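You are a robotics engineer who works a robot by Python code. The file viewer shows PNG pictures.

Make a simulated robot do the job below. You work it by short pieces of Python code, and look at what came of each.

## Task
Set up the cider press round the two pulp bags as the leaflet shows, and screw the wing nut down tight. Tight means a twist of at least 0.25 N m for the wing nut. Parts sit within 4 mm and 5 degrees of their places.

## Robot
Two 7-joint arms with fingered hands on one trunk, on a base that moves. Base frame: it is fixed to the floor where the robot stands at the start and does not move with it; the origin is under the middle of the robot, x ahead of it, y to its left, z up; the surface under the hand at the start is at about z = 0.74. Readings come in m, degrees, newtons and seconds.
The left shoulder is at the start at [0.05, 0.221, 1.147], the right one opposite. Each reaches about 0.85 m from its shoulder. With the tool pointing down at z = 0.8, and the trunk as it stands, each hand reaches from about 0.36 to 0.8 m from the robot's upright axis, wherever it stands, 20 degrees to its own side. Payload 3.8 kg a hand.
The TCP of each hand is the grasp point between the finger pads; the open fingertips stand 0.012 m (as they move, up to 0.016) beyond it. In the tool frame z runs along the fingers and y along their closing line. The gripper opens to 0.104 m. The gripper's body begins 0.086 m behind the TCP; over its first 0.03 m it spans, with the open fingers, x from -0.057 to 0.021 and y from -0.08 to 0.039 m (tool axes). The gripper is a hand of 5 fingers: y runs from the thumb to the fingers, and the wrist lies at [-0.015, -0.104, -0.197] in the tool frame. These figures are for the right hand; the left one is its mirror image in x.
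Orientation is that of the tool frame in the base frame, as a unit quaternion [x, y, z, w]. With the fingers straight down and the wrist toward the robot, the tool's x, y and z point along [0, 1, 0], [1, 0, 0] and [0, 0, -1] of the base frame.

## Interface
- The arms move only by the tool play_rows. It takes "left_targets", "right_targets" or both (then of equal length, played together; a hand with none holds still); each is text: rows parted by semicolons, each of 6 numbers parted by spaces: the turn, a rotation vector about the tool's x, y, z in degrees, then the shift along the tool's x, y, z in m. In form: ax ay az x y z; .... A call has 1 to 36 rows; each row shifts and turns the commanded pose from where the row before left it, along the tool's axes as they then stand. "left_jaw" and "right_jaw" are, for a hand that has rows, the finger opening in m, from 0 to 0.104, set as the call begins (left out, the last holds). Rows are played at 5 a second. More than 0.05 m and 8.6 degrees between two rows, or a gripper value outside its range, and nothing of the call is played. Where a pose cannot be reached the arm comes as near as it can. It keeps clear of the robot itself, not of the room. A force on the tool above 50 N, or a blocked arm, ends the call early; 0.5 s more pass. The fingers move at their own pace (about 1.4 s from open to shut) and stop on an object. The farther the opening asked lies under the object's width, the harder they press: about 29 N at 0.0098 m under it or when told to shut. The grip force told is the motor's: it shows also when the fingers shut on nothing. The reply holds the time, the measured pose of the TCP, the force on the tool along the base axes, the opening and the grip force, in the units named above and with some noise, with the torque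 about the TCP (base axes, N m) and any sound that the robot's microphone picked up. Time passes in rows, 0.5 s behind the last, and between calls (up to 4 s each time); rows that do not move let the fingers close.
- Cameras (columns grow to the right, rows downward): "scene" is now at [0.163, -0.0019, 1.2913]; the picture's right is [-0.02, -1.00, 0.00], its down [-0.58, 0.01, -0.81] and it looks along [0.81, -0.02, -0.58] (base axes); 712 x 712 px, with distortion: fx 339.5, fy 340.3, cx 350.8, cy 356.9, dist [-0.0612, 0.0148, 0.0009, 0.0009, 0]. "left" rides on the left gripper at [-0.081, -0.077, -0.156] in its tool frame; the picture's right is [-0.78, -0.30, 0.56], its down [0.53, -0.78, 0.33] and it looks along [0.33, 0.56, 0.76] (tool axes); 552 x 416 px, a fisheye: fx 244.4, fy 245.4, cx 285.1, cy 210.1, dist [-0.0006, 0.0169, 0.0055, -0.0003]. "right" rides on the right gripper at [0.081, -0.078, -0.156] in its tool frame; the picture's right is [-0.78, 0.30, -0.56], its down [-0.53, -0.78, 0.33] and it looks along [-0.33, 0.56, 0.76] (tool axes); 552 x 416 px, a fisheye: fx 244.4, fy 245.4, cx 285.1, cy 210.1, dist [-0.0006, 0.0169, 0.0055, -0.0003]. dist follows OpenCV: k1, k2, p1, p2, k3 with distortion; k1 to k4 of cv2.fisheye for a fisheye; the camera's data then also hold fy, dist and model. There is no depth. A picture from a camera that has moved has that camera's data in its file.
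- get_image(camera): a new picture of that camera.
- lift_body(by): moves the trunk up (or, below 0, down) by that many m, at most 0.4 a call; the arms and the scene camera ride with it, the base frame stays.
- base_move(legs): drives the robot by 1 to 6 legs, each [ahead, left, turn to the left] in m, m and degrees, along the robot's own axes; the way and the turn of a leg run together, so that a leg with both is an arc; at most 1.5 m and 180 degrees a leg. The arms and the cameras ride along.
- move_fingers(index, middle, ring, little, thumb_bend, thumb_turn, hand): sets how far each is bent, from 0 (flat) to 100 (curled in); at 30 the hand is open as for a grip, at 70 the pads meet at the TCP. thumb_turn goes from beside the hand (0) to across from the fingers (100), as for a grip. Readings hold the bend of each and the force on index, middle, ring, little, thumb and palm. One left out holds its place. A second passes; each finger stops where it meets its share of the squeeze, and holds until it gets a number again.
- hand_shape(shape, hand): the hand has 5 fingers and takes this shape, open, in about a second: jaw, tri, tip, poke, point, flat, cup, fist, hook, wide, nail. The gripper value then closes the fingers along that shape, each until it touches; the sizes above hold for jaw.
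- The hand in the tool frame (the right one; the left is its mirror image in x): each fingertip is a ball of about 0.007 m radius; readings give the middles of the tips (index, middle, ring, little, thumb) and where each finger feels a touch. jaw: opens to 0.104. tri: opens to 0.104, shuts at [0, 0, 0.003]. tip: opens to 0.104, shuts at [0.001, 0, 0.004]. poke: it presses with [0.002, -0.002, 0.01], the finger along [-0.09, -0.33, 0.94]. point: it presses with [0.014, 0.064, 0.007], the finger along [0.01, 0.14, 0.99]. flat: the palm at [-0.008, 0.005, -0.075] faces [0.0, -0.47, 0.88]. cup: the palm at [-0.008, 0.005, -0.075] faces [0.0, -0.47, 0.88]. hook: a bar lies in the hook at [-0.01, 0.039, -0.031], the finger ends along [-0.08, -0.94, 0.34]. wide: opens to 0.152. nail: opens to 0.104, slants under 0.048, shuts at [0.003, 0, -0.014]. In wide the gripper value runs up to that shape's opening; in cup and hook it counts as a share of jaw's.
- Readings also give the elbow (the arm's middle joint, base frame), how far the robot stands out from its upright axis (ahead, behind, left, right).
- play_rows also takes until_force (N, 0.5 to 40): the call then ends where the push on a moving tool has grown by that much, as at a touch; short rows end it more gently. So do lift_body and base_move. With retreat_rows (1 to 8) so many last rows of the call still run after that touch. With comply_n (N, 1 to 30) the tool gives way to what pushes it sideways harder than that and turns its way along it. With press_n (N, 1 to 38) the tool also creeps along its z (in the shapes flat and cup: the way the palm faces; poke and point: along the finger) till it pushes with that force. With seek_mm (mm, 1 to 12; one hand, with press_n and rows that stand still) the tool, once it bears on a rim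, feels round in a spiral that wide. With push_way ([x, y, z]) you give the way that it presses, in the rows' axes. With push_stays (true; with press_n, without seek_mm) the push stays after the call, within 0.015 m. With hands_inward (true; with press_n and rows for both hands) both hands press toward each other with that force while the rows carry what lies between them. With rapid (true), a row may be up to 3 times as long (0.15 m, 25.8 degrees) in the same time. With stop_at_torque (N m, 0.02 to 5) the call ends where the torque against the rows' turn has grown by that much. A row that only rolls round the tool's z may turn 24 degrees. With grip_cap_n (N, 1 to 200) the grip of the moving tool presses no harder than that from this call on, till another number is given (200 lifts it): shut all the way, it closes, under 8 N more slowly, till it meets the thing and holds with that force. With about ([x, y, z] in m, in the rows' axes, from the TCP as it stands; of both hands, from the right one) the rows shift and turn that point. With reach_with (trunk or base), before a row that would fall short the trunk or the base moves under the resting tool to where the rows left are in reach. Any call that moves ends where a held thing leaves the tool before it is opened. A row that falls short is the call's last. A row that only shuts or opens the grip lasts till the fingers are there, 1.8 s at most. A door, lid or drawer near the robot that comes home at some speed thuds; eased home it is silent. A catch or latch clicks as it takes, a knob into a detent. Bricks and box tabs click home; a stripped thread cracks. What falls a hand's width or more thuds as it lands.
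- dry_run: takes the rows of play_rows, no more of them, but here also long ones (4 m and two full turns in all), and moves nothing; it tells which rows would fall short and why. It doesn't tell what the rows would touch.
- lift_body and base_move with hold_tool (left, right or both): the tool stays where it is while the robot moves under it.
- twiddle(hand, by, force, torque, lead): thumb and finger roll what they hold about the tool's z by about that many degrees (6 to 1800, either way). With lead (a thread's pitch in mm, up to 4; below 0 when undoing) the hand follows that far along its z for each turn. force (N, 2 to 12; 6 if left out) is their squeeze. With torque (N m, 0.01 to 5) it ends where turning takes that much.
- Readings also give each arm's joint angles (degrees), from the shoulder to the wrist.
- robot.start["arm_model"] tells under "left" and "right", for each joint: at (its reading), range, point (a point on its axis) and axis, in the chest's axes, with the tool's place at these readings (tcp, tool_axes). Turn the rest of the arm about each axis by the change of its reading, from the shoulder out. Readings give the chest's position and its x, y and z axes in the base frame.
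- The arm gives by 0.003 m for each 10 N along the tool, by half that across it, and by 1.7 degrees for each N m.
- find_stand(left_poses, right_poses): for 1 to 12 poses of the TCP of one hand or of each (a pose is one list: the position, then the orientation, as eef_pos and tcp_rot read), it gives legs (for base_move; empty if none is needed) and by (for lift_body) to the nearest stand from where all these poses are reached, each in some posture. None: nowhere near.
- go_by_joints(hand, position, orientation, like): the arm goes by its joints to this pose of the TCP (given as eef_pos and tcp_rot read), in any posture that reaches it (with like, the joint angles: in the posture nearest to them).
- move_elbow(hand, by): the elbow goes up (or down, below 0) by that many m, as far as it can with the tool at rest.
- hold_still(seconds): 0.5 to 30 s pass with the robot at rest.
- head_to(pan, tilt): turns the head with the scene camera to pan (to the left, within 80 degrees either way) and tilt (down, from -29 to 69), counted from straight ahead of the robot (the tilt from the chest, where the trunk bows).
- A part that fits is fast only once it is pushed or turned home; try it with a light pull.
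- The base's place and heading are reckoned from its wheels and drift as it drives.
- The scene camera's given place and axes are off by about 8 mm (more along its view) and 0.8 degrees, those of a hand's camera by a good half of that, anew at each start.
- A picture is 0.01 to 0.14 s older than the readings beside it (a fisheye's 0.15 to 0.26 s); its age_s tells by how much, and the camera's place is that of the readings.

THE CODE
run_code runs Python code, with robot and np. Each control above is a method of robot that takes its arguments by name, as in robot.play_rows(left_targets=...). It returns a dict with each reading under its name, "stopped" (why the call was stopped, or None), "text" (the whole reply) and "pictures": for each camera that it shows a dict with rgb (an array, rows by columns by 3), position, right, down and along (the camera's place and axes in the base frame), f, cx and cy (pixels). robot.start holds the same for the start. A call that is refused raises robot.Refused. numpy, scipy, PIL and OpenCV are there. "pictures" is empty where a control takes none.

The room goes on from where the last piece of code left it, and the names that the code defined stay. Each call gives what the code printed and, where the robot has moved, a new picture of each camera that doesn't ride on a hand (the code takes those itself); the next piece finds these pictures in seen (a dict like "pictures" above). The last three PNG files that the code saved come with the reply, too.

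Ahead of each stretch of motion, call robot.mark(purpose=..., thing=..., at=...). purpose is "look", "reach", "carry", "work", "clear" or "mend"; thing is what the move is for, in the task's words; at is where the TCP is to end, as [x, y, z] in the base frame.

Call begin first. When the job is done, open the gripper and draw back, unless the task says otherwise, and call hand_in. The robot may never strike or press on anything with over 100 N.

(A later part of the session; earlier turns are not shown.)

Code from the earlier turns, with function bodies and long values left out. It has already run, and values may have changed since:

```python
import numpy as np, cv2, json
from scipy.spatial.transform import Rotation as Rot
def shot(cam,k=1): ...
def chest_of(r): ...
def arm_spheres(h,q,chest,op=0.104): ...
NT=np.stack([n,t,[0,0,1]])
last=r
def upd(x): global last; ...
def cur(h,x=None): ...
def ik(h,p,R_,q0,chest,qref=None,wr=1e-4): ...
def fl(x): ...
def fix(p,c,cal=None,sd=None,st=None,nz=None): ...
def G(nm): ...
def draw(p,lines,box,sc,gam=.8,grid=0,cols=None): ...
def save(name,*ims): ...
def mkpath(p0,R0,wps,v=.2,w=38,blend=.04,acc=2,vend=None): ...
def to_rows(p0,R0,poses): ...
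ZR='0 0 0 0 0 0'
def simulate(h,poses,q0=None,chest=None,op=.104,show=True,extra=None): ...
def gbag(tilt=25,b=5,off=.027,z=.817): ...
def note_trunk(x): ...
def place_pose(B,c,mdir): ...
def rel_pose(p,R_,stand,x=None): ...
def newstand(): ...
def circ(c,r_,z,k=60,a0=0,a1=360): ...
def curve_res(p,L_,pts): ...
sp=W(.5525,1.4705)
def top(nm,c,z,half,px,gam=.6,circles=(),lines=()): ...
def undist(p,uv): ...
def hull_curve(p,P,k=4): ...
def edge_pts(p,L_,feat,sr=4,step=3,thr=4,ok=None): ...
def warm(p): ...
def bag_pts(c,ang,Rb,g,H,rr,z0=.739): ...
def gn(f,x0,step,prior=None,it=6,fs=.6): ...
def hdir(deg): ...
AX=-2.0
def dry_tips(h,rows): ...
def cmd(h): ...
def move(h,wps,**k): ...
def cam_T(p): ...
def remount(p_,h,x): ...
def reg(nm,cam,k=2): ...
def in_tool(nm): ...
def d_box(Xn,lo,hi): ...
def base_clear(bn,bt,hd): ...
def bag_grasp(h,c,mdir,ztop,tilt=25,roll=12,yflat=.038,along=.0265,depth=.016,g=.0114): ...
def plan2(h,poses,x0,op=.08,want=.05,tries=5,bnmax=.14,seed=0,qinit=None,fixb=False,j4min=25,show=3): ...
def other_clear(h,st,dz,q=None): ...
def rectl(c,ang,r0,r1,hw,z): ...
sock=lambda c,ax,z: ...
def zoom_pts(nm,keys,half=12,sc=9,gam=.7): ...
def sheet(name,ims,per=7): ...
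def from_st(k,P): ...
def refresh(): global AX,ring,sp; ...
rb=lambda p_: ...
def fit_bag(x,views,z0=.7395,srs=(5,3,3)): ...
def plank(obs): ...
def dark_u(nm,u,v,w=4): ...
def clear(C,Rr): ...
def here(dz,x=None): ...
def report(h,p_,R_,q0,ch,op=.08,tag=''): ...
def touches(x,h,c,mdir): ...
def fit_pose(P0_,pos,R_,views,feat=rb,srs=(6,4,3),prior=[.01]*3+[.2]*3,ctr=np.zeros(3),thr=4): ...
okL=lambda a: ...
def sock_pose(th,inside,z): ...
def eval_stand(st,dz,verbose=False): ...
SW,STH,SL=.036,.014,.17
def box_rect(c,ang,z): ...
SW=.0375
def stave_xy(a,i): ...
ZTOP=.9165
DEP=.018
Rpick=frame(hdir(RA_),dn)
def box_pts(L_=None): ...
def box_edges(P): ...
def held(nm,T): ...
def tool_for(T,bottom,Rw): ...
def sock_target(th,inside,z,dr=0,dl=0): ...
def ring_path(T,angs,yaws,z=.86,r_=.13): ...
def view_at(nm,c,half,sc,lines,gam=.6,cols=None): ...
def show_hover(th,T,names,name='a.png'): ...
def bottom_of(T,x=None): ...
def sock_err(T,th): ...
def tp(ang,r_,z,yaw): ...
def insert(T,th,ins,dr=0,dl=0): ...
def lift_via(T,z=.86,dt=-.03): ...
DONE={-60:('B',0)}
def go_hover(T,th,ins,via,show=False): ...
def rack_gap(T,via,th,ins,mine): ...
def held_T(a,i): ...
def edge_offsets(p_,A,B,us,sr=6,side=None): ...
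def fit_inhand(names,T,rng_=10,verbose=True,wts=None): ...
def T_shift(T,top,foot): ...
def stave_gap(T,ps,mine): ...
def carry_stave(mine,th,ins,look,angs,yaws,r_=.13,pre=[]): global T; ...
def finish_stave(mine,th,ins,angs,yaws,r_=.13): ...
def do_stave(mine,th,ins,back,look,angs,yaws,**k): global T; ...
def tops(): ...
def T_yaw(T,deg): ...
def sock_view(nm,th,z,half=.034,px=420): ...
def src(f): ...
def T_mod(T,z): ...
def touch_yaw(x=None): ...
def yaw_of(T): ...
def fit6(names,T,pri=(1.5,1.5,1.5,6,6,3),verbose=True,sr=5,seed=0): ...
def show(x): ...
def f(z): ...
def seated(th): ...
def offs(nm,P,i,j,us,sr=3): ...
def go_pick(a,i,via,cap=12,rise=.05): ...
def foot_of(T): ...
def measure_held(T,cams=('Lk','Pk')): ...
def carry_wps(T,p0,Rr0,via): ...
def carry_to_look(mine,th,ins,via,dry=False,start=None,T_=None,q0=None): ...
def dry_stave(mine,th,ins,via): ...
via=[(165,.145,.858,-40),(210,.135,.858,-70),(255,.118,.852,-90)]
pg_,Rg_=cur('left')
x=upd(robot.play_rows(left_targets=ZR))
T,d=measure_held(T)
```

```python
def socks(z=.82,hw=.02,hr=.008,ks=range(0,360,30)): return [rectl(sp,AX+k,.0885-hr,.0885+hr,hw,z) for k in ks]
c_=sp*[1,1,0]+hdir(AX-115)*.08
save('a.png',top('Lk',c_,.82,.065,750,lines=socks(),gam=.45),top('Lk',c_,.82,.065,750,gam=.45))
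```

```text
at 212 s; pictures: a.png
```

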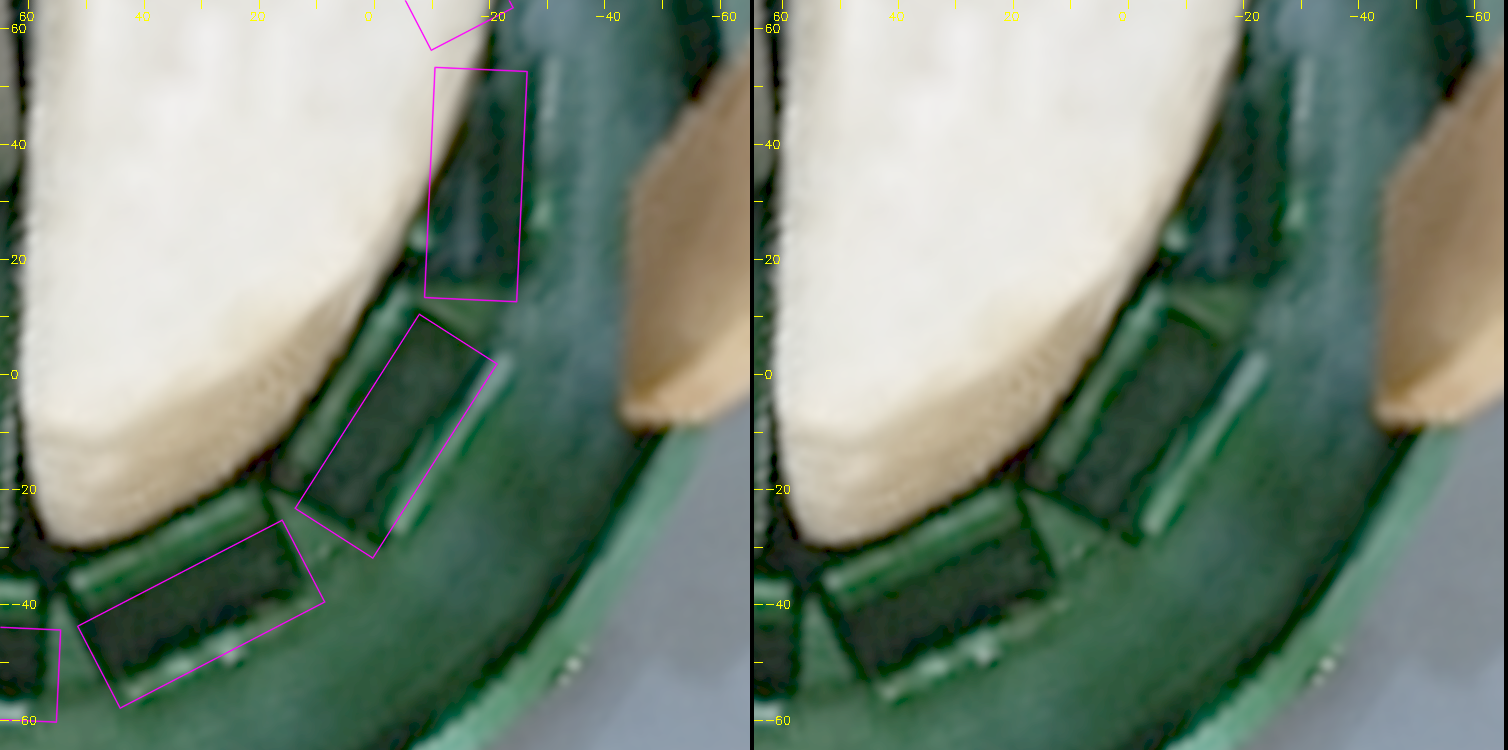

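```python
reg('Lk','left',3)
L_=tops()+[circ(sp,.1344,.827),circ(sp,.0085,1.054)]+socks(ks=range(180,300,30))
save('a.png',draw(G('Lk'),L_,(200,180,552,416),4,gam=.55))
print(cur('left')[0]-cmd('left')[0],np.degrees(Rot.from_matrix(cur('left')[1]@cmd('left')[1].T).as_rotvec()))
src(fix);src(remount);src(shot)
```

```text
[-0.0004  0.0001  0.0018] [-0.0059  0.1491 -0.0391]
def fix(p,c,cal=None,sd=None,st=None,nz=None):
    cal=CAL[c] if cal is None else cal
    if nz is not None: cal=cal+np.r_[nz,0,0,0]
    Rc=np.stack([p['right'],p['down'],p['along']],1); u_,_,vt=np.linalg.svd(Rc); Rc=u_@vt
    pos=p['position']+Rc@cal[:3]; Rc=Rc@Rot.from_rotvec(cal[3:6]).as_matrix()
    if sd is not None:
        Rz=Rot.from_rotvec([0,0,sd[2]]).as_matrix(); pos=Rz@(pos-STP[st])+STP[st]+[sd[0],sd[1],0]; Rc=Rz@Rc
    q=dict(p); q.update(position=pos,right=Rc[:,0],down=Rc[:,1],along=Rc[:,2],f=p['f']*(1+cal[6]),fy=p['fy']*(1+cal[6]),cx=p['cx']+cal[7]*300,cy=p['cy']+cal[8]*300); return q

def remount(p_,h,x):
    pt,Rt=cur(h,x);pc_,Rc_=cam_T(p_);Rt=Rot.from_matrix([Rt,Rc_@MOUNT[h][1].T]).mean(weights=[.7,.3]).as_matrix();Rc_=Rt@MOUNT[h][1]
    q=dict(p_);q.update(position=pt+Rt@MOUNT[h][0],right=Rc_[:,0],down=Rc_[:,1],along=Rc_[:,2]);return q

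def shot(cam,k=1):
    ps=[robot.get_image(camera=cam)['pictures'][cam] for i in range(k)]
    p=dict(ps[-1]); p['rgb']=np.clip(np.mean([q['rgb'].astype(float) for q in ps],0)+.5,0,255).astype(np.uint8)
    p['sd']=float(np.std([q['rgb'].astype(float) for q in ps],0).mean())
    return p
at 212 s; pictures: scene, a.png
```

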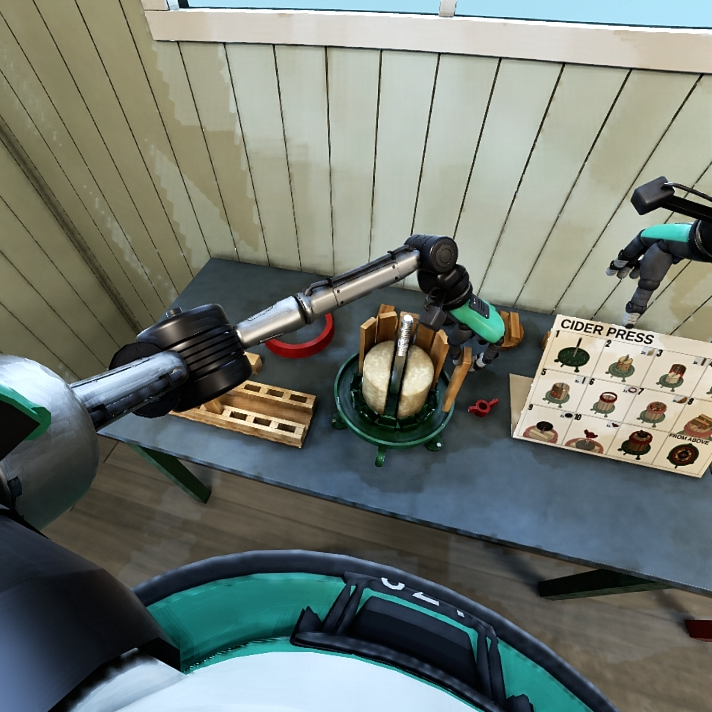

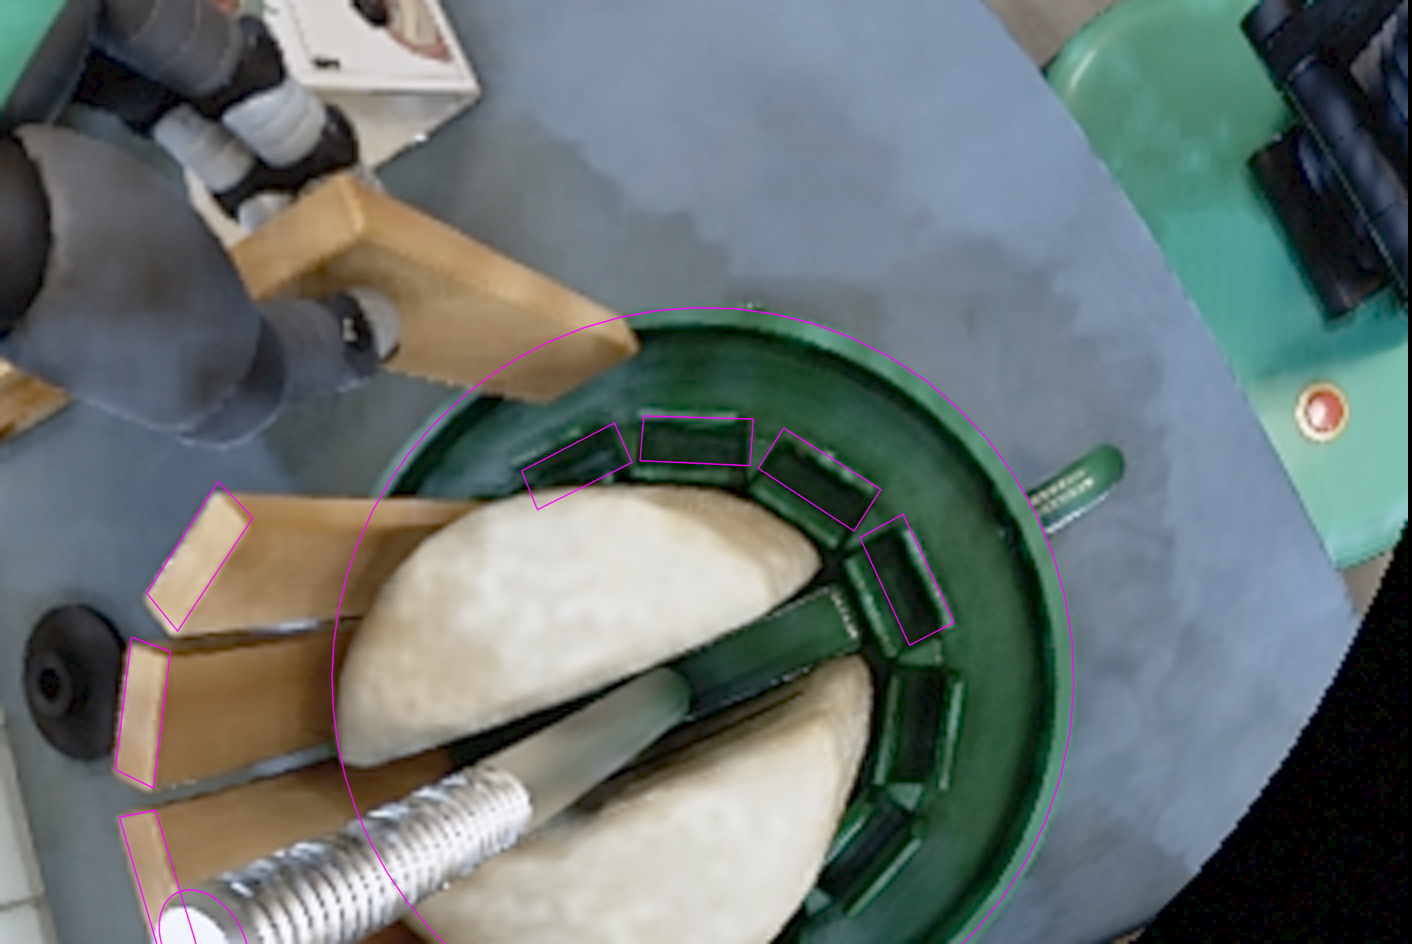

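```python
def hover(mine,th,ins,dr=0,dl=0,z=.839,pre=[]):
    p0,Rr0=cmd('left');wps=pre+[tool_for(T,*sock_target(th,ins,z,dr,dl))];v=[.15]*(len(wps)-1)+[.08]
    ps=mkpath(p0,Rr0,wps,v,w=41);simulate('left',ps,op=.014);g=stave_gap(T,ps,mine);assert g[0]>.002 and g[1]>.012,g
    x=move('left',wps,v=v,w=41,start=(p0,Rr0),quiet=True);assert not x['stopped'],x['stopped']
    print('gap',g,'hover',sock_err(T,th),x['left_contact_force'],x['left_joint angles'])
def foot_view(th,name='a.png'):
    reg('Lk','left',3);P=held('Lk',T);c_=sp*[1,1,0]+hdir(AX+th)*.0885
    a=top('Lk',c_,.82,.04,640,lines=socks(),gam=.45);zf=P[1::2,2].mean();b=top('Lk',c_,zf,.04,640,lines=[P[[1,3,7,5,1]]],gam=.45)
    save(name,a,b)
hover(('F',2),-90,'thumb',-.001,.002);foot_view(-90)
```

```text
sim 5 rows; end q [ 53.  10. -52.  57.  74. -69. -55.] err 0.0 clear leaf/wall/table/spindle [0.183 0.396 0.238 0.029]
gap (np.float64(0.0038), np.float64(0.4631)) hover [-0.0013  0.003   0.8396] [-0.5, -0.1, 0.0] [52.8, 9.7, -51.6, 56.8, 73.6, -69.3, -55.4]
at 214 s; pictures: scene, a.png
```

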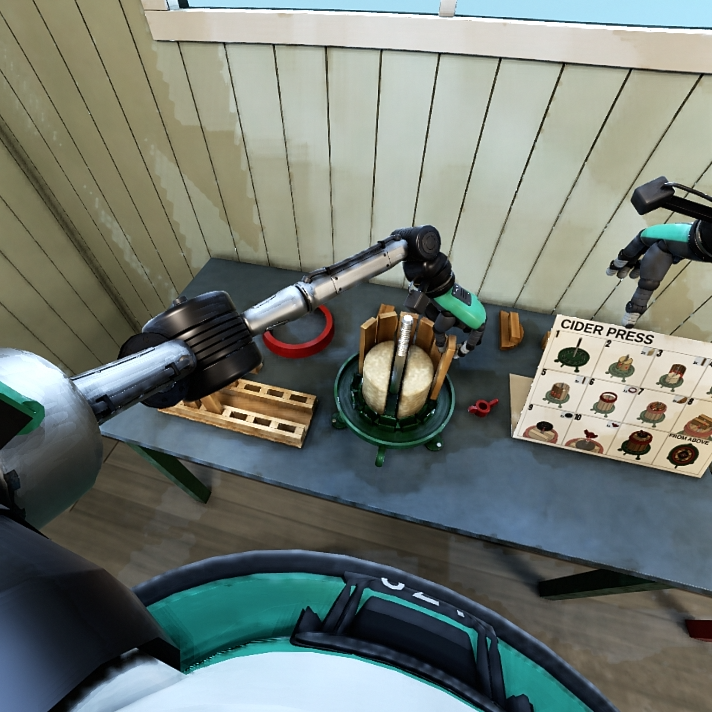

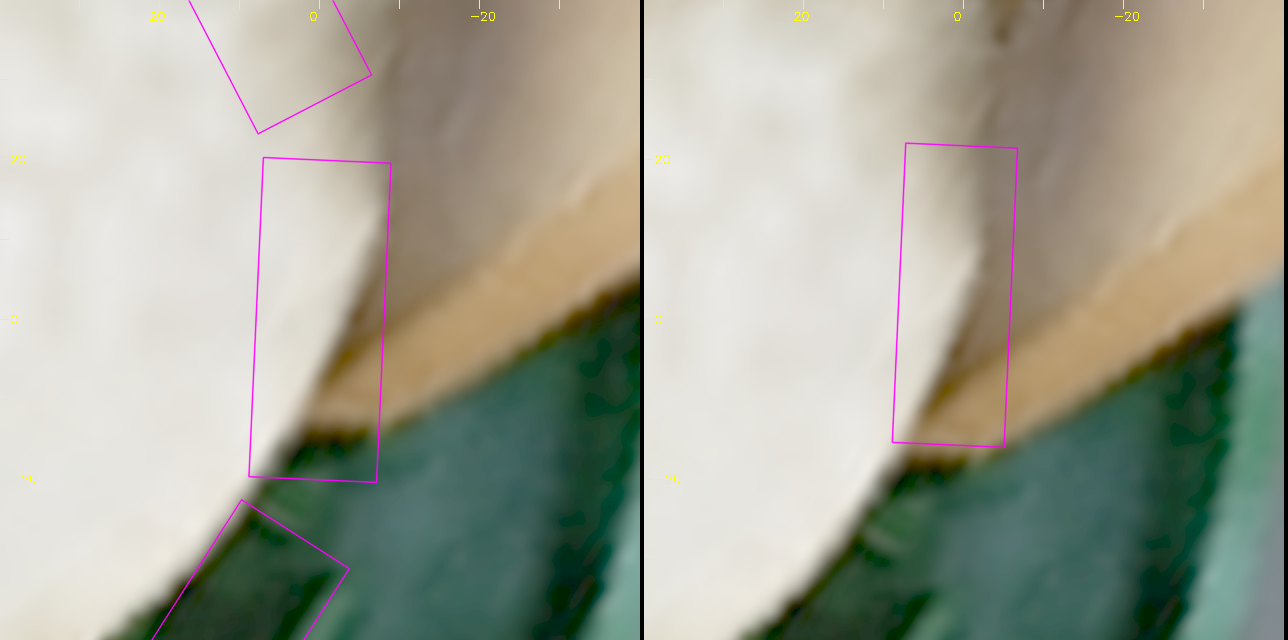

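```python
def lower(mine,th,ins,dr=0,dl=0):
    x=move('left',[tool_for(T,*sock_target(th,ins,z_,dr,dl)) for z_ in (.833,.802)],v=.025,acc=0,until_force=3.5,quiet=True)
    e=sock_err(T,th);print('inserted',th,e,x['left_contact_force'],x['left_finger forces'],(x['stopped'] or '')[:20])
    ok=e[2]<.812
    if ok:
        Tn=fit6(['Lk'],T,pri=(1,1,3,1,1,1),sr=4) if reg('Lk','left',1) else T;print('foot by picture',sock_err(Tn,th))
        DONE[th]=mine
    return ok
print(lower(('F',2),-90,'thumb',-.0007,.0024))
via=[(165,.145,.858,-55),(200,.135,.858,-95),(225,.12,.852,-120)]
dry_stave(('B',3),-120,'thumb',via)
```

```text
inserted -90 [0.0005 0.0026 0.8091] [0.4, 0.9, 0.0] [5.6, 6.0, 0.0, 0.1, 11.5, 0.1] stopped in row 8 (le
fit6 ['Lk'] top [ 0.5 -0.7  1. ] foot [ 0.  -0.2] dyaw -0.3 yaw 0.2 score 19.0
foot by picture [0.0003 0.0025 0.8081]
True
sim 23 rows; end q [ 41.   6. -37.  71.  64. -94. -76.] err 0.0 clear leaf/wall/table/spindle [-0.008  0.435  0.152  0.053]
gap (np.float64(0.0316), np.float64(0.0312)) q range [-11.   6. -37.  71.  37. -94. -76.] [ 41.  32.  19. 123.  64. -56.  -8.]
sim 10 rows; end q [ 47.   2. -37.  50.  64. -89. -88.] err 0.0 clear leaf/wall/table/spindle [0.209 0.399 0.209 0.004]
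(np.float64(0.006), np.float64(0.4484))
at 216 s; pictures: scene
```

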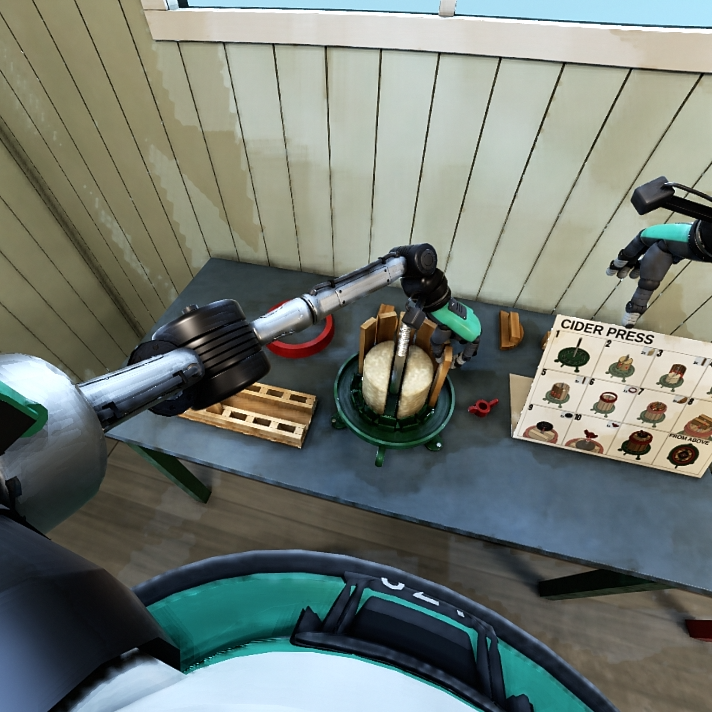

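```python
def minclear(ps,op,q0=None):
    q=np.array(last['left_joint angles'],float) if q0 is None else q0;ch=chest_of(last);mn=9;ms=9
    for p_,R_ in ps:
        q,e=ik('left',p_,R_,q,ch);C,Rr,_,_=arm_spheres('left',q,ch,op);mn=min(mn,clear(C,Rr)[3].min())
        tips=np.array([[x_,y_,.011] for x_ in (-.016,.016) for y_ in (op/2-.003,op/2+.014)]+[[0,-op/2+.003,.011],[0,-op/2-.016,.011],[.04,.022,-.02]])@R_.T+p_
        for k in DONE:
            loc=np.stack([(tips-sp)@hdir(AX+k)-.0885,(tips-sp)@hdir(AX+k+90),tips[:,2]],1);ms=min(ms,d_box(loc,[-STH/2,-SW/2,.8],[STH/2,SW/2,.98]).min())
    return round(mn,4),round(ms,4)
def go_pick(a,i,via,cap=12,rise=.05,dry=False):
    p0,Rr0=cmd('left');pk=stave_xy(a,i)+[0,0,ZTOP-DEP-.0005]
    wps=[(p0+[0,0,rise],Rr0)]+via+[(pk+[0,0,.055],Rpick),(pk,Rpick)];v=[.12]+[.22]*(len(via)+1)+[.09]
    ps=mkpath(p0,Rr0,wps,v,w=41);Q=simulate('left',ps[2:],op=.036);g=minclear(ps[2:],.036);print('spindle, staves',g)
    if dry: return
    assert g[0]>.015 and g[1]>.008
    rows=[ZR]+to_rows(p0,Rr0,ps)
    robot.mark(purpose='reach',thing='stave',at=fl(pk))
    assert len(rows)<=36,len(rows)
    x=upd(robot.play_rows(left_targets=';'.join(rows),left_jaw=.036));assert not x['stopped'],x['stopped']
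    e=cur('left')[0]-pk;print('at stave',a,i,(NT@e*1e3).round(1),x['left_contact_force'],x['left_joint angles'])
    assert np.linalg.norm(e)<.004 and max(x['left_finger forces'])<1
    x=upd(robot.play_rows(left_targets=ZR,left_jaw=0.0,grip_cap_n=cap))
    if x['left_finger forces'][4]<9: x=upd(robot.play_rows(left_targets=ZR))
    return held_T(a,i)
back=[tp(225,.105,1.02,-70),tp(165,.13,1.015,-35)]
T=go_pick('B',3,back)
carry_to_look(('B',3),-120,'thumb',via)
T,d=measure_held(T);print(d)
c_=sp*[1,1,0]+hdir(AX-135)*.08
save('b.png',top('Lk',c_,.82,.06,720,lines=socks(),gam=.45),top('Lk',c_,.82,.06,720,gam=.45))
```

```text
sim 21 rows; end q [ -4.  64. -19.  88.  49. -32.  21.] err 0.0 clear leaf/wall/table/spindle [-0.008  0.404  0.146  0.029]
spindle, staves (np.float64(0.0286), np.float64(0.0135))
at stave B 3 [-0.2  0.9 -0.9] [0.3, -0.2, -0.2] [0.4, 68.1, -26.8, 88.2, 50.0, -29.8, 25.3]
grip 0.0134 mid -0.0011 T [-0.0011 -0.0001 -0.0197] [4.6, 6.7, 0.0, 0.0, 11.3, 0.1]
sim 23 rows; end q [ 50.  14. -56.  70.  82. -83. -73.] err 0.0 clear leaf/wall/table/spindle [-0.008  0.433  0.153  0.052]
gap (np.float64(0.0316), np.float64(0.0325)) q range [ -4.  14. -56.  70.  48. -83. -73.] [ 50.  81. -23. 123.  82. -30.  32.]
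228.7 [67.0, 68.0, 100.0, 100.0, 66.0, 100.0] [5.1, 6.9, 0.0, 0.0, 12.0, 0.1] [[-0.0077, 0.0068, 0.0034], [0.0081, 0.0044, 0.0044], [0.0001, -0.0082, 0.0025]] [-0.3, 0.2, -0.2]
in hand ['Lk'] top [ 0.4 -1.2] foot [ 1.5 -4.5] score 22.4
fit6 ['Lk'] top [-0.  -0.1  0.1] foot [-0.1 -0.1] dyaw -0.1 yaw -0.2 score 24.2
fit6 ['Lk', 'Pk'] top [0.1 0.  0.3] foot [0.4 0.7] dyaw -0.7 yaw -0.9 score 36.2
feet [array([-1.6,  0.5]), array([-0.1, -4. ]), array([-0.2, -4.2]), array([ 0.3, -3.4])]
0.0008894503252854487
at 229 s; pictures: scene, a.png, b.png
```

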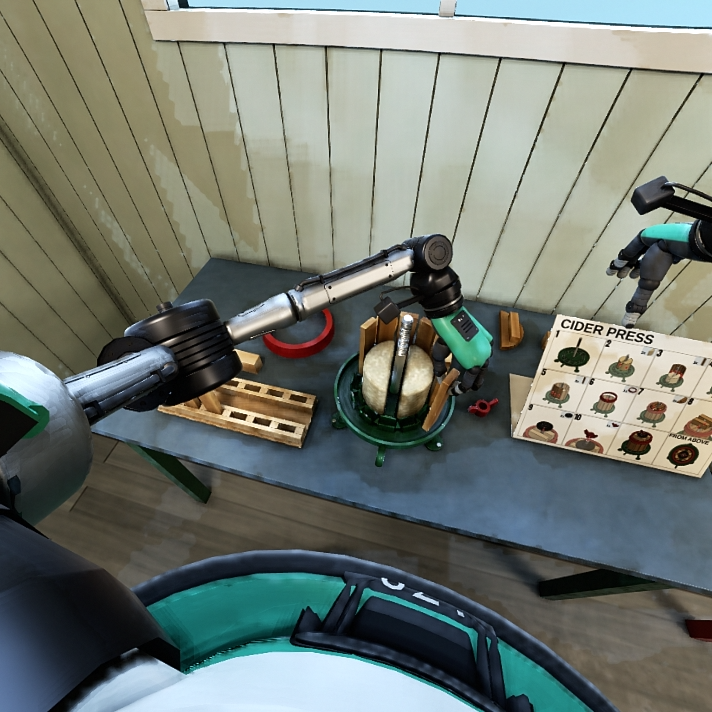

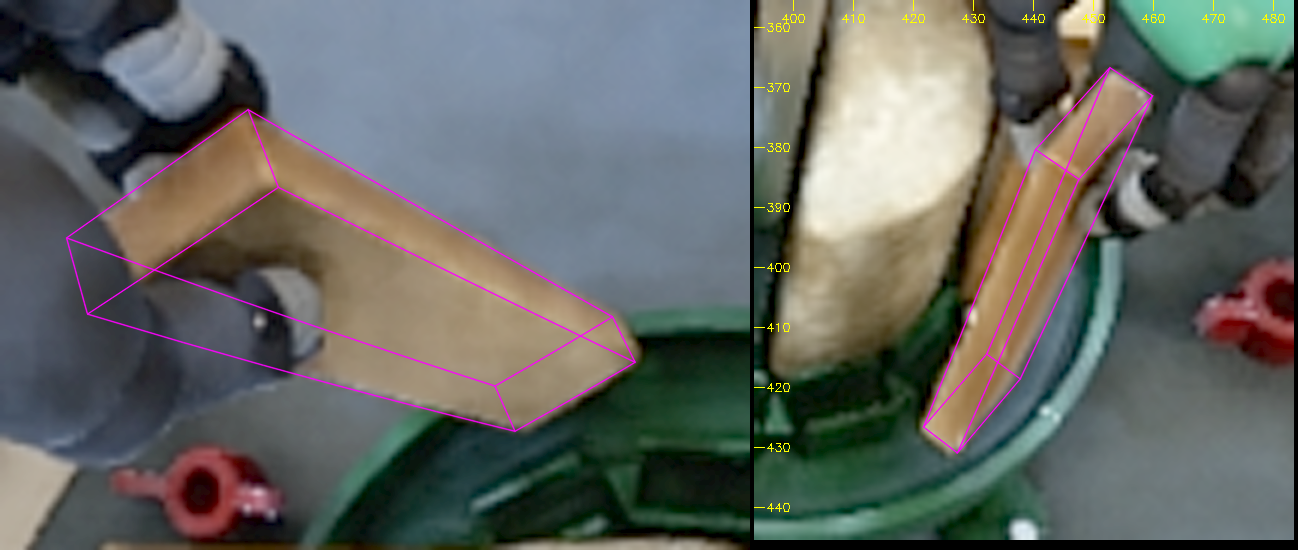

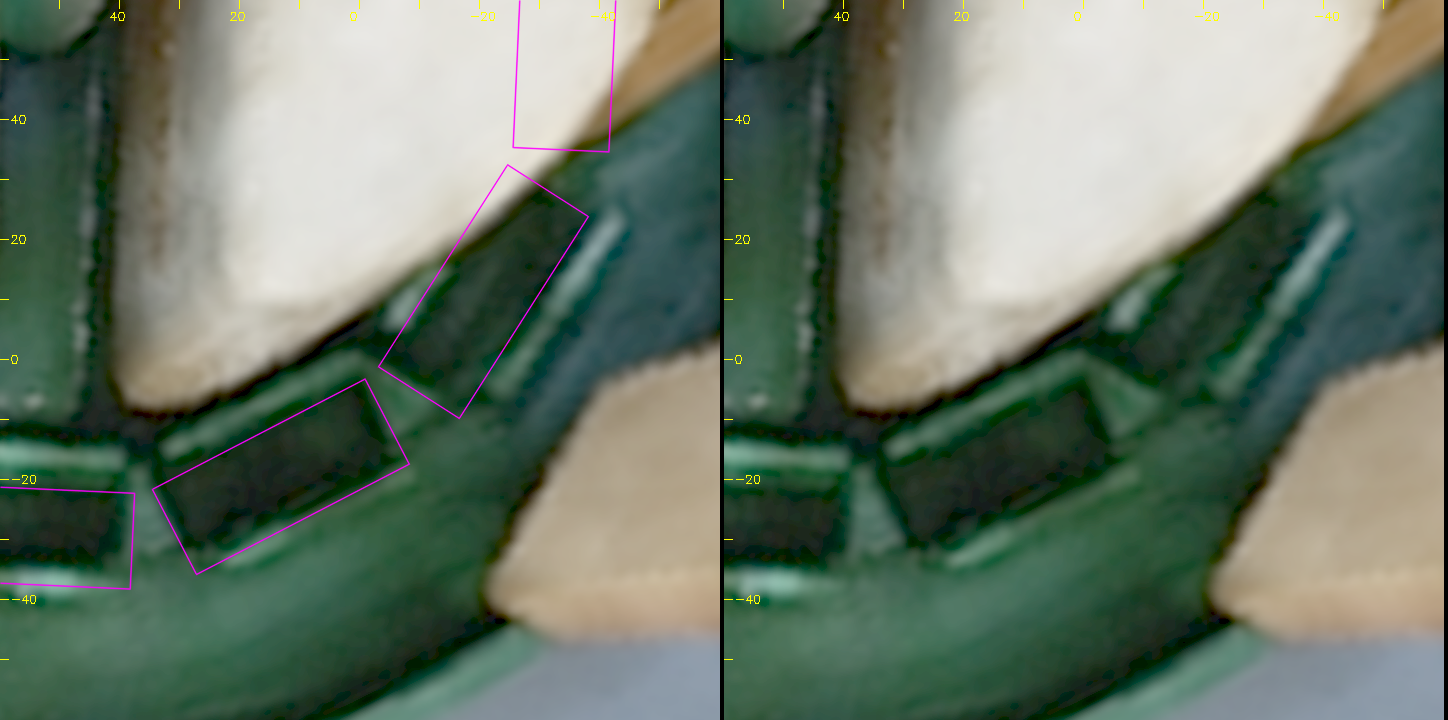

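```python
hover(('B',3),-120,'thumb',0,.0009);foot_view(-120)
```

```text
sim 5 rows; end q [ 55.   8. -56.  53.  84. -84. -84.] err 0.0 clear leaf/wall/table/spindle [0.219 0.394 0.238 0.026]
gap (np.float64(0.0051), np.float64(0.449)) hover [0.0011 0.002  0.8402] [-1.0, 0.0, -1.0] [55.3, 8.5, -55.5, 53.4, 83.7, -84.0, -83.5]
at 230 s; pictures: scene, a.png
```

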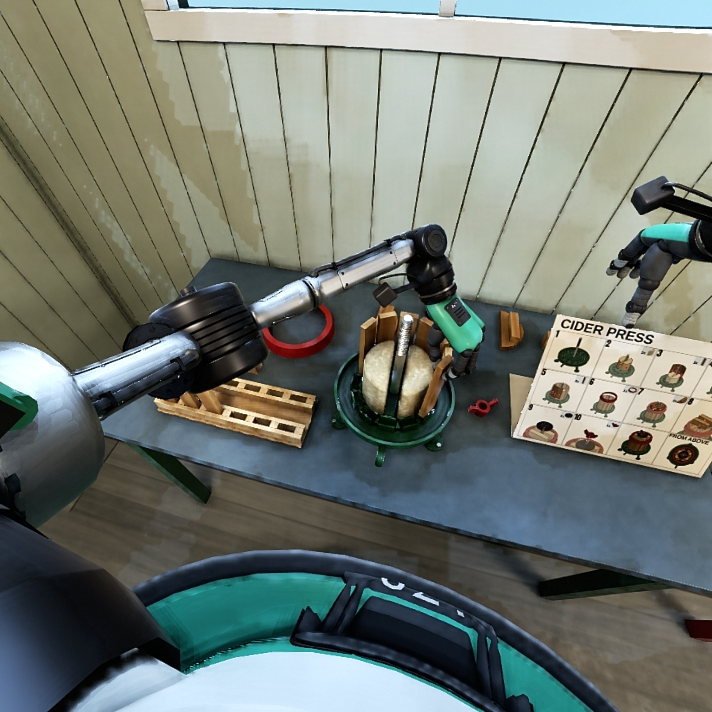

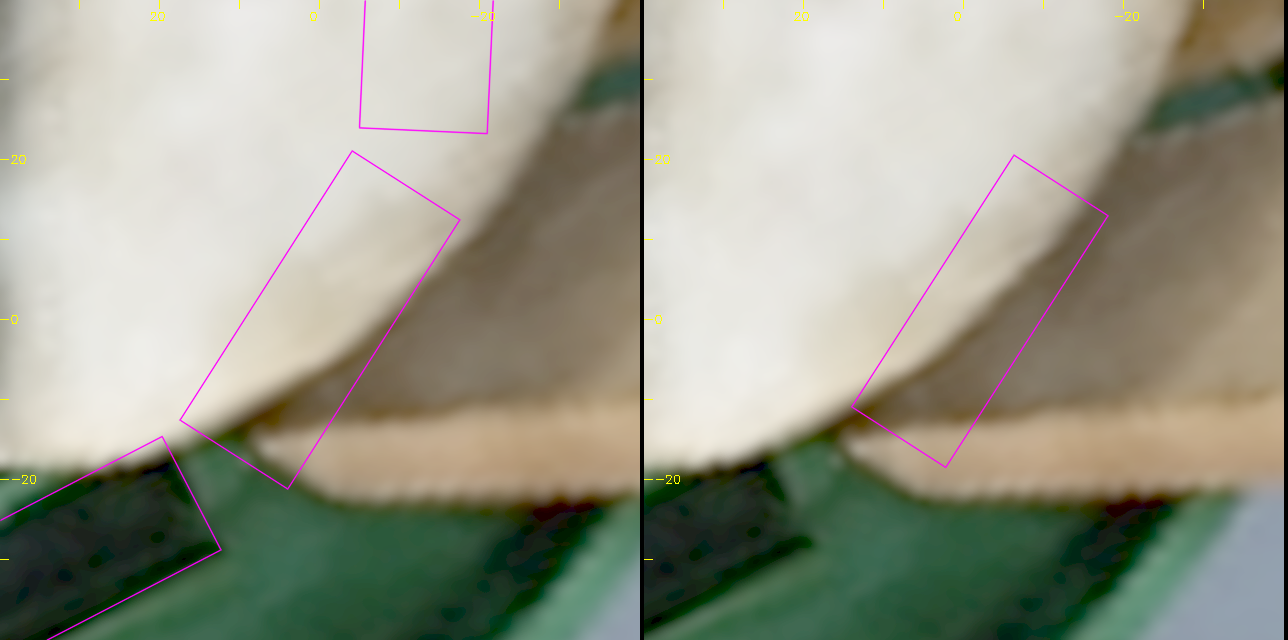

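```python
show(last);reg('Lk','left',3);reg('Pk','scene',2)
P=held('Lk',T);save('b.png',draw(G('Lk'),box_edges(P),(235,195,385,305),6,gam=.6),view_at('Pk',P.mean(0),45,8,box_edges(P)))
Tn=fit6(['Lk','Pk'],T,pri=(1.5,1.5,1,5,3,2),sr=6);print(foot_of(Tn),foot_of(T),sock_err(Tn,-120))
P=held('Lk',Tn);save('a.png',draw(G('Lk'),box_edges(P),(235,195,385,305),6,gam=.6),view_at('Pk',P.mean(0),45,8,box_edges(P)))
```

```text
230.1 [67.0, 68.0, 100.0, 100.0, 66.0, 100.0] [5.5, 7.3, 0.1, 0.0, 12.8, 0.0] [[-0.0092, 0.0056, 0.0035], [0.0086, 0.0043, 0.004], [-0.0002, -0.0084, 0.0025]] [-1.0, 0.0, -1.0]
fit6 ['Lk', 'Pk'] top [-0.  -0.7 -0.1] foot [-3.9 -0.9] dyaw -0.4 yaw -1.2 score 35.7
[-0.0037 -0.0043  0.1505] [ 0.0003 -0.0034  0.1506] [ 0.0001 -0.0019  0.8403]
at 230 s; pictures: b.png, a.png
```

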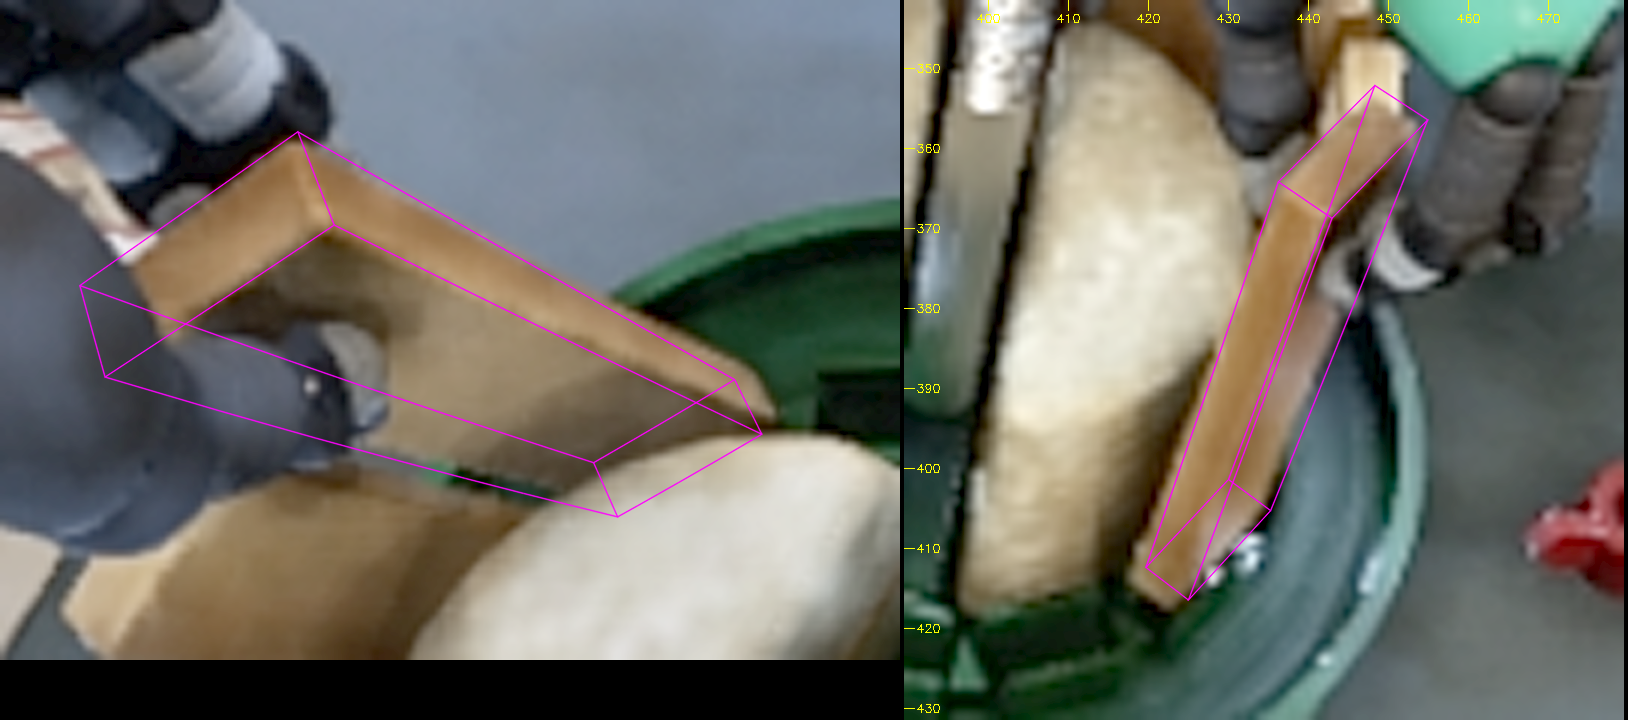

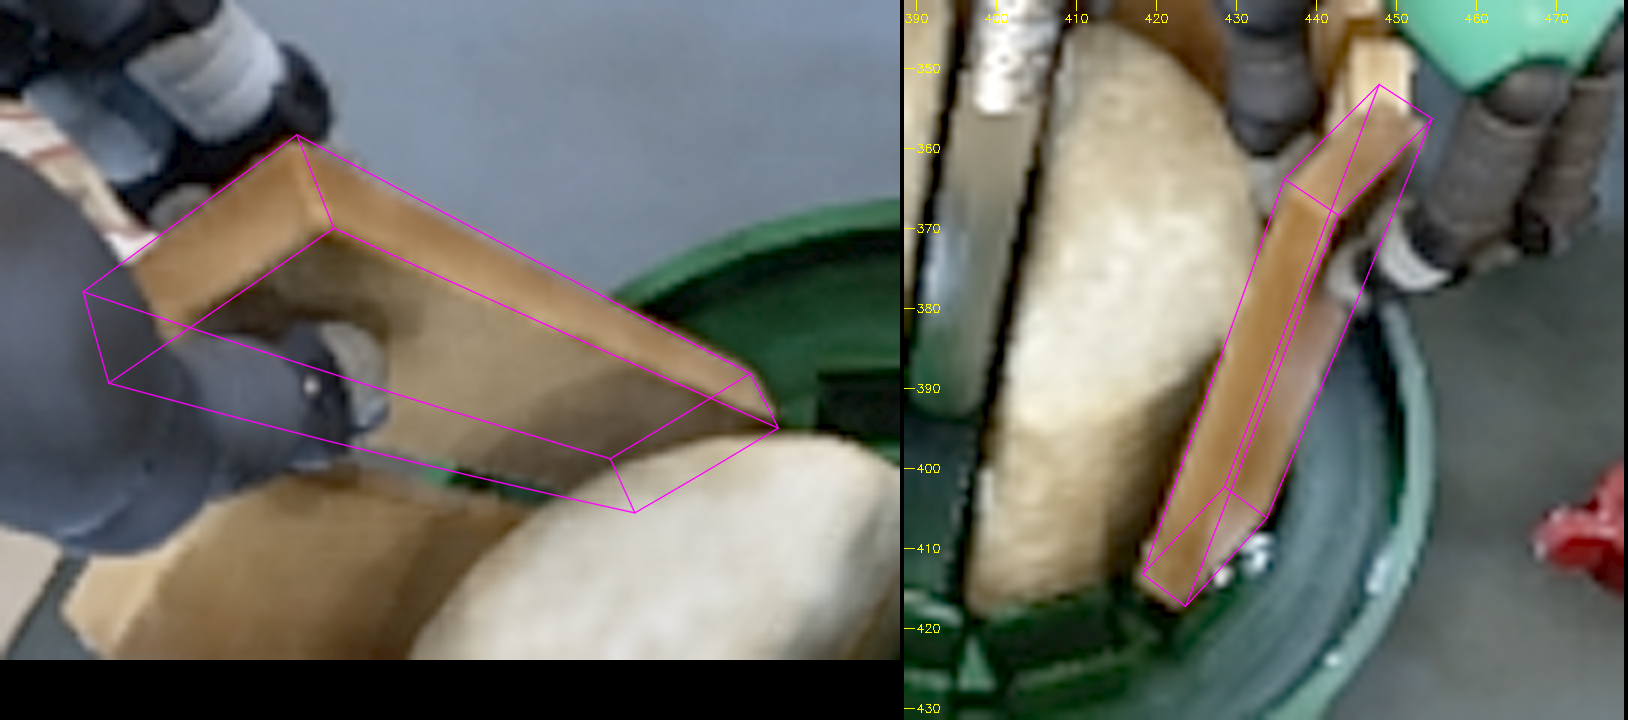

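```python
T=Tn
print(lower(('B',3),-120,'thumb',0,.0011));show(last)
```

```text
inserted -120 [-0.0012  0.0015  0.8087] [-0.2, 0.3, 0.0] [5.6, 7.8, 0.0, 0.0, 13.6, 0.1] stopped in row 8 (le
fit6 ['Lk'] top [ 0.1 -0.2  0.2] foot [-0.3  0. ] dyaw -0.1 yaw -1.3 score 19.1
foot by picture [-0.0012  0.0012  0.8086]
True
232.3 [68.0, 68.0, 100.0, 100.0, 66.0, 100.0] [5.6, 7.8, 0.0, 0.0, 13.6, 0.1] [[-0.0088, 0.0053, 0.0042], [0.0082, 0.0045, 0.0038], [0.0006, -0.0093, 0.0024]] [-0.2, 0.3, 0.0]
at 232 s; pictures: scene
```

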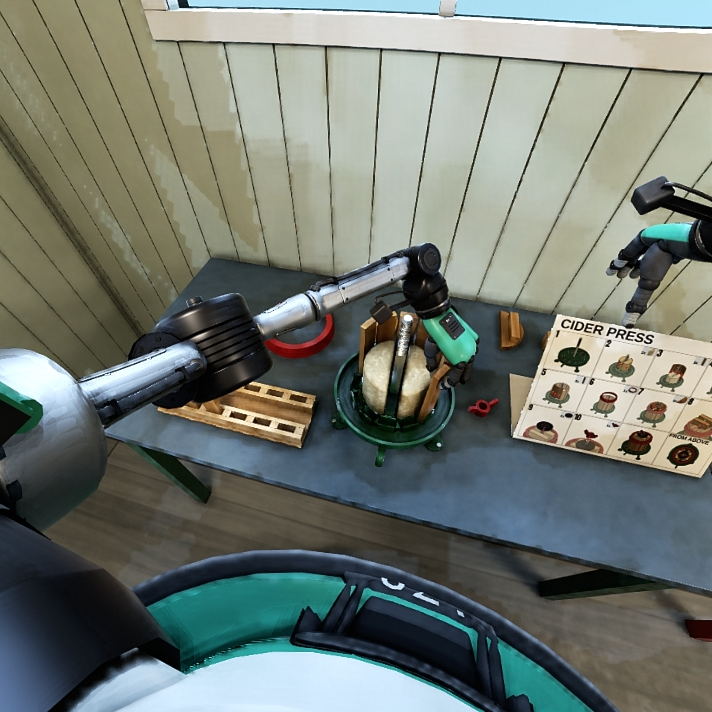

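```python
back=[tp(205,.11,1.02,-95),tp(155,.14,1.015,-55)]
go_pick('F',3,back,dry=True)
via=[(100,.16,.858,-75),(95,.099,.846,-90)]
dry_stave(('F',3),90,'f',via)
for th in (90,120,150,180,210):
    T_=(np.array([0,0,-DEP]),np.eye(3));print(th,minclear([tool_for(T_,*sock_target(th,'f',z_)) for z_ in (.845,.83,.809)],.036))
```

```text
sim 22 rows; end q [ -4.  88. -44. 103.  17. -18.  76.] err 0.0 clear leaf/wall/table/spindle [-0.01   0.401  0.146  0.032]
spindle, staves (np.float64(0.0324), np.float64(0.0113))
sim 16 rows; end q [ 32.  18. -14.  76.  59. -92. -71.] err 0.0 clear leaf/wall/table/spindle [-0.008  0.418  0.153  0.038]
gap (np.float64(0.0165), np.float64(0.0294)) q range [-17.  16. -14.  76.  35. -92. -71.] [ 32.  27.  32. 113.  59. -61. -19.]
sim 7 rows; end q [ 33.  16. -16.  68.  58. -88. -75.] err 0.0 clear leaf/wall/table/spindle [0.092 0.41  0.209 0.026]
(np.float64(0.006), np.float64(0.3384))
90 (np.float64(0.0256), np.float64(0.004))
120 (np.float64(0.0256), np.float64(0.0233))
150 (np.float64(0.0256), np.float64(0.0633))
180 (np.float64(0.0256), np.float64(0.0452))
210 (np.float64(0.0256), np.float64(0.0107))
at 232 s; pictures: scene
```

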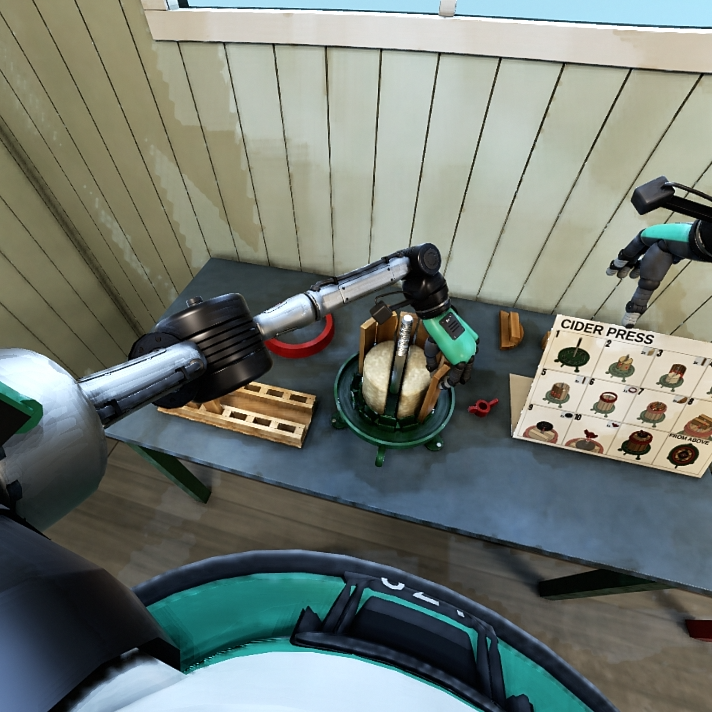

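```python
_play=robot.play_rows
LOG=[]
_upd=upd
def upd(x):
    LOG.append({k:v for k,v in x.items() if k not in('pictures','text')});return _upd(x)
T=go_pick('F',3,back)
print([(l['left_bend'],l['left_fingertips'][2:4]) for l in LOG[:1]])
carry_to_look(('F',3),90,'f',via)
T,d=measure_held(T);print(d,sock_err(T,90))
foot_view(90,'b.png')
```

```text
sim 22 rows; end q [ -4.  88. -44. 103.  17. -18.  76.] err 0.0 clear leaf/wall/table/spindle [-0.01   0.401  0.146  0.032]
spindle, staves (np.float64(0.0324), np.float64(0.0113))
at stave F 3 [-0.3  0.3 -0.6] [0.6, 0.3, 0.6] [-6.8, 87.7, -40.7, 102.5, 18.5, -17.7, 74.2]
grip 0.0138 mid -0.0037 T [ 0.0003 -0.     -0.0189] [5.5, 7.7, 0.1, 0.1, 12.7, 0.0]
[([56.0, 56.0, 95.0, 96.0, 55.0, 100.0], [[0.025, -0.007, -0.0559], [0.0358, -0.0081, -0.0614]])]
sim 16 rows; end q [-64. 145.  24.  91.  -0.  31.  77.] err 0.0483 clear leaf/wall/table/spindle [-0.008  0.44   0.152  0.058]
gap (np.float64(0.0165), np.float64(0.0288)) q range [-64.  89. -42.  90.  -0. -18.  68.] [ -5. 145.  24. 113.  30.  31.  81.]
245.2 [70.0, 69.0, 100.0, 100.0, 66.0, 100.0] [6.0, 7.9, 0.0, 0.0, 13.8, 0.0] [[-0.0087, 0.0033, 0.0029], [0.0086, 0.0026, 0.0045], [0.0008, -0.0111, 0.003]] [0.5, 0.7, -1.1]
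in hand ['Lk'] top [ 1.8 -2.2] foot [-3.2  0.8] score 21.2
fit6 ['Lk'] top [ 0.6 -0.7  0.4] foot [-0.4  0. ] dyaw 1.7 yaw 1.6 score 24.3
fit6 ['Lk', 'Pk'] top [ 0.7 -0.7  0.5] foot [0.  0.3] dyaw 1.0 yaw 0.9 score 37.2
feet [array([ 0.8, -0.2]), array([-2.5,  0.5]), array([-2.8,  0.6]), array([-2.4,  0.8])]
0.0004786117010820486 [0.0091 0.0117 0.8469]
at 245 s; pictures: scene, a.png, b.png
```

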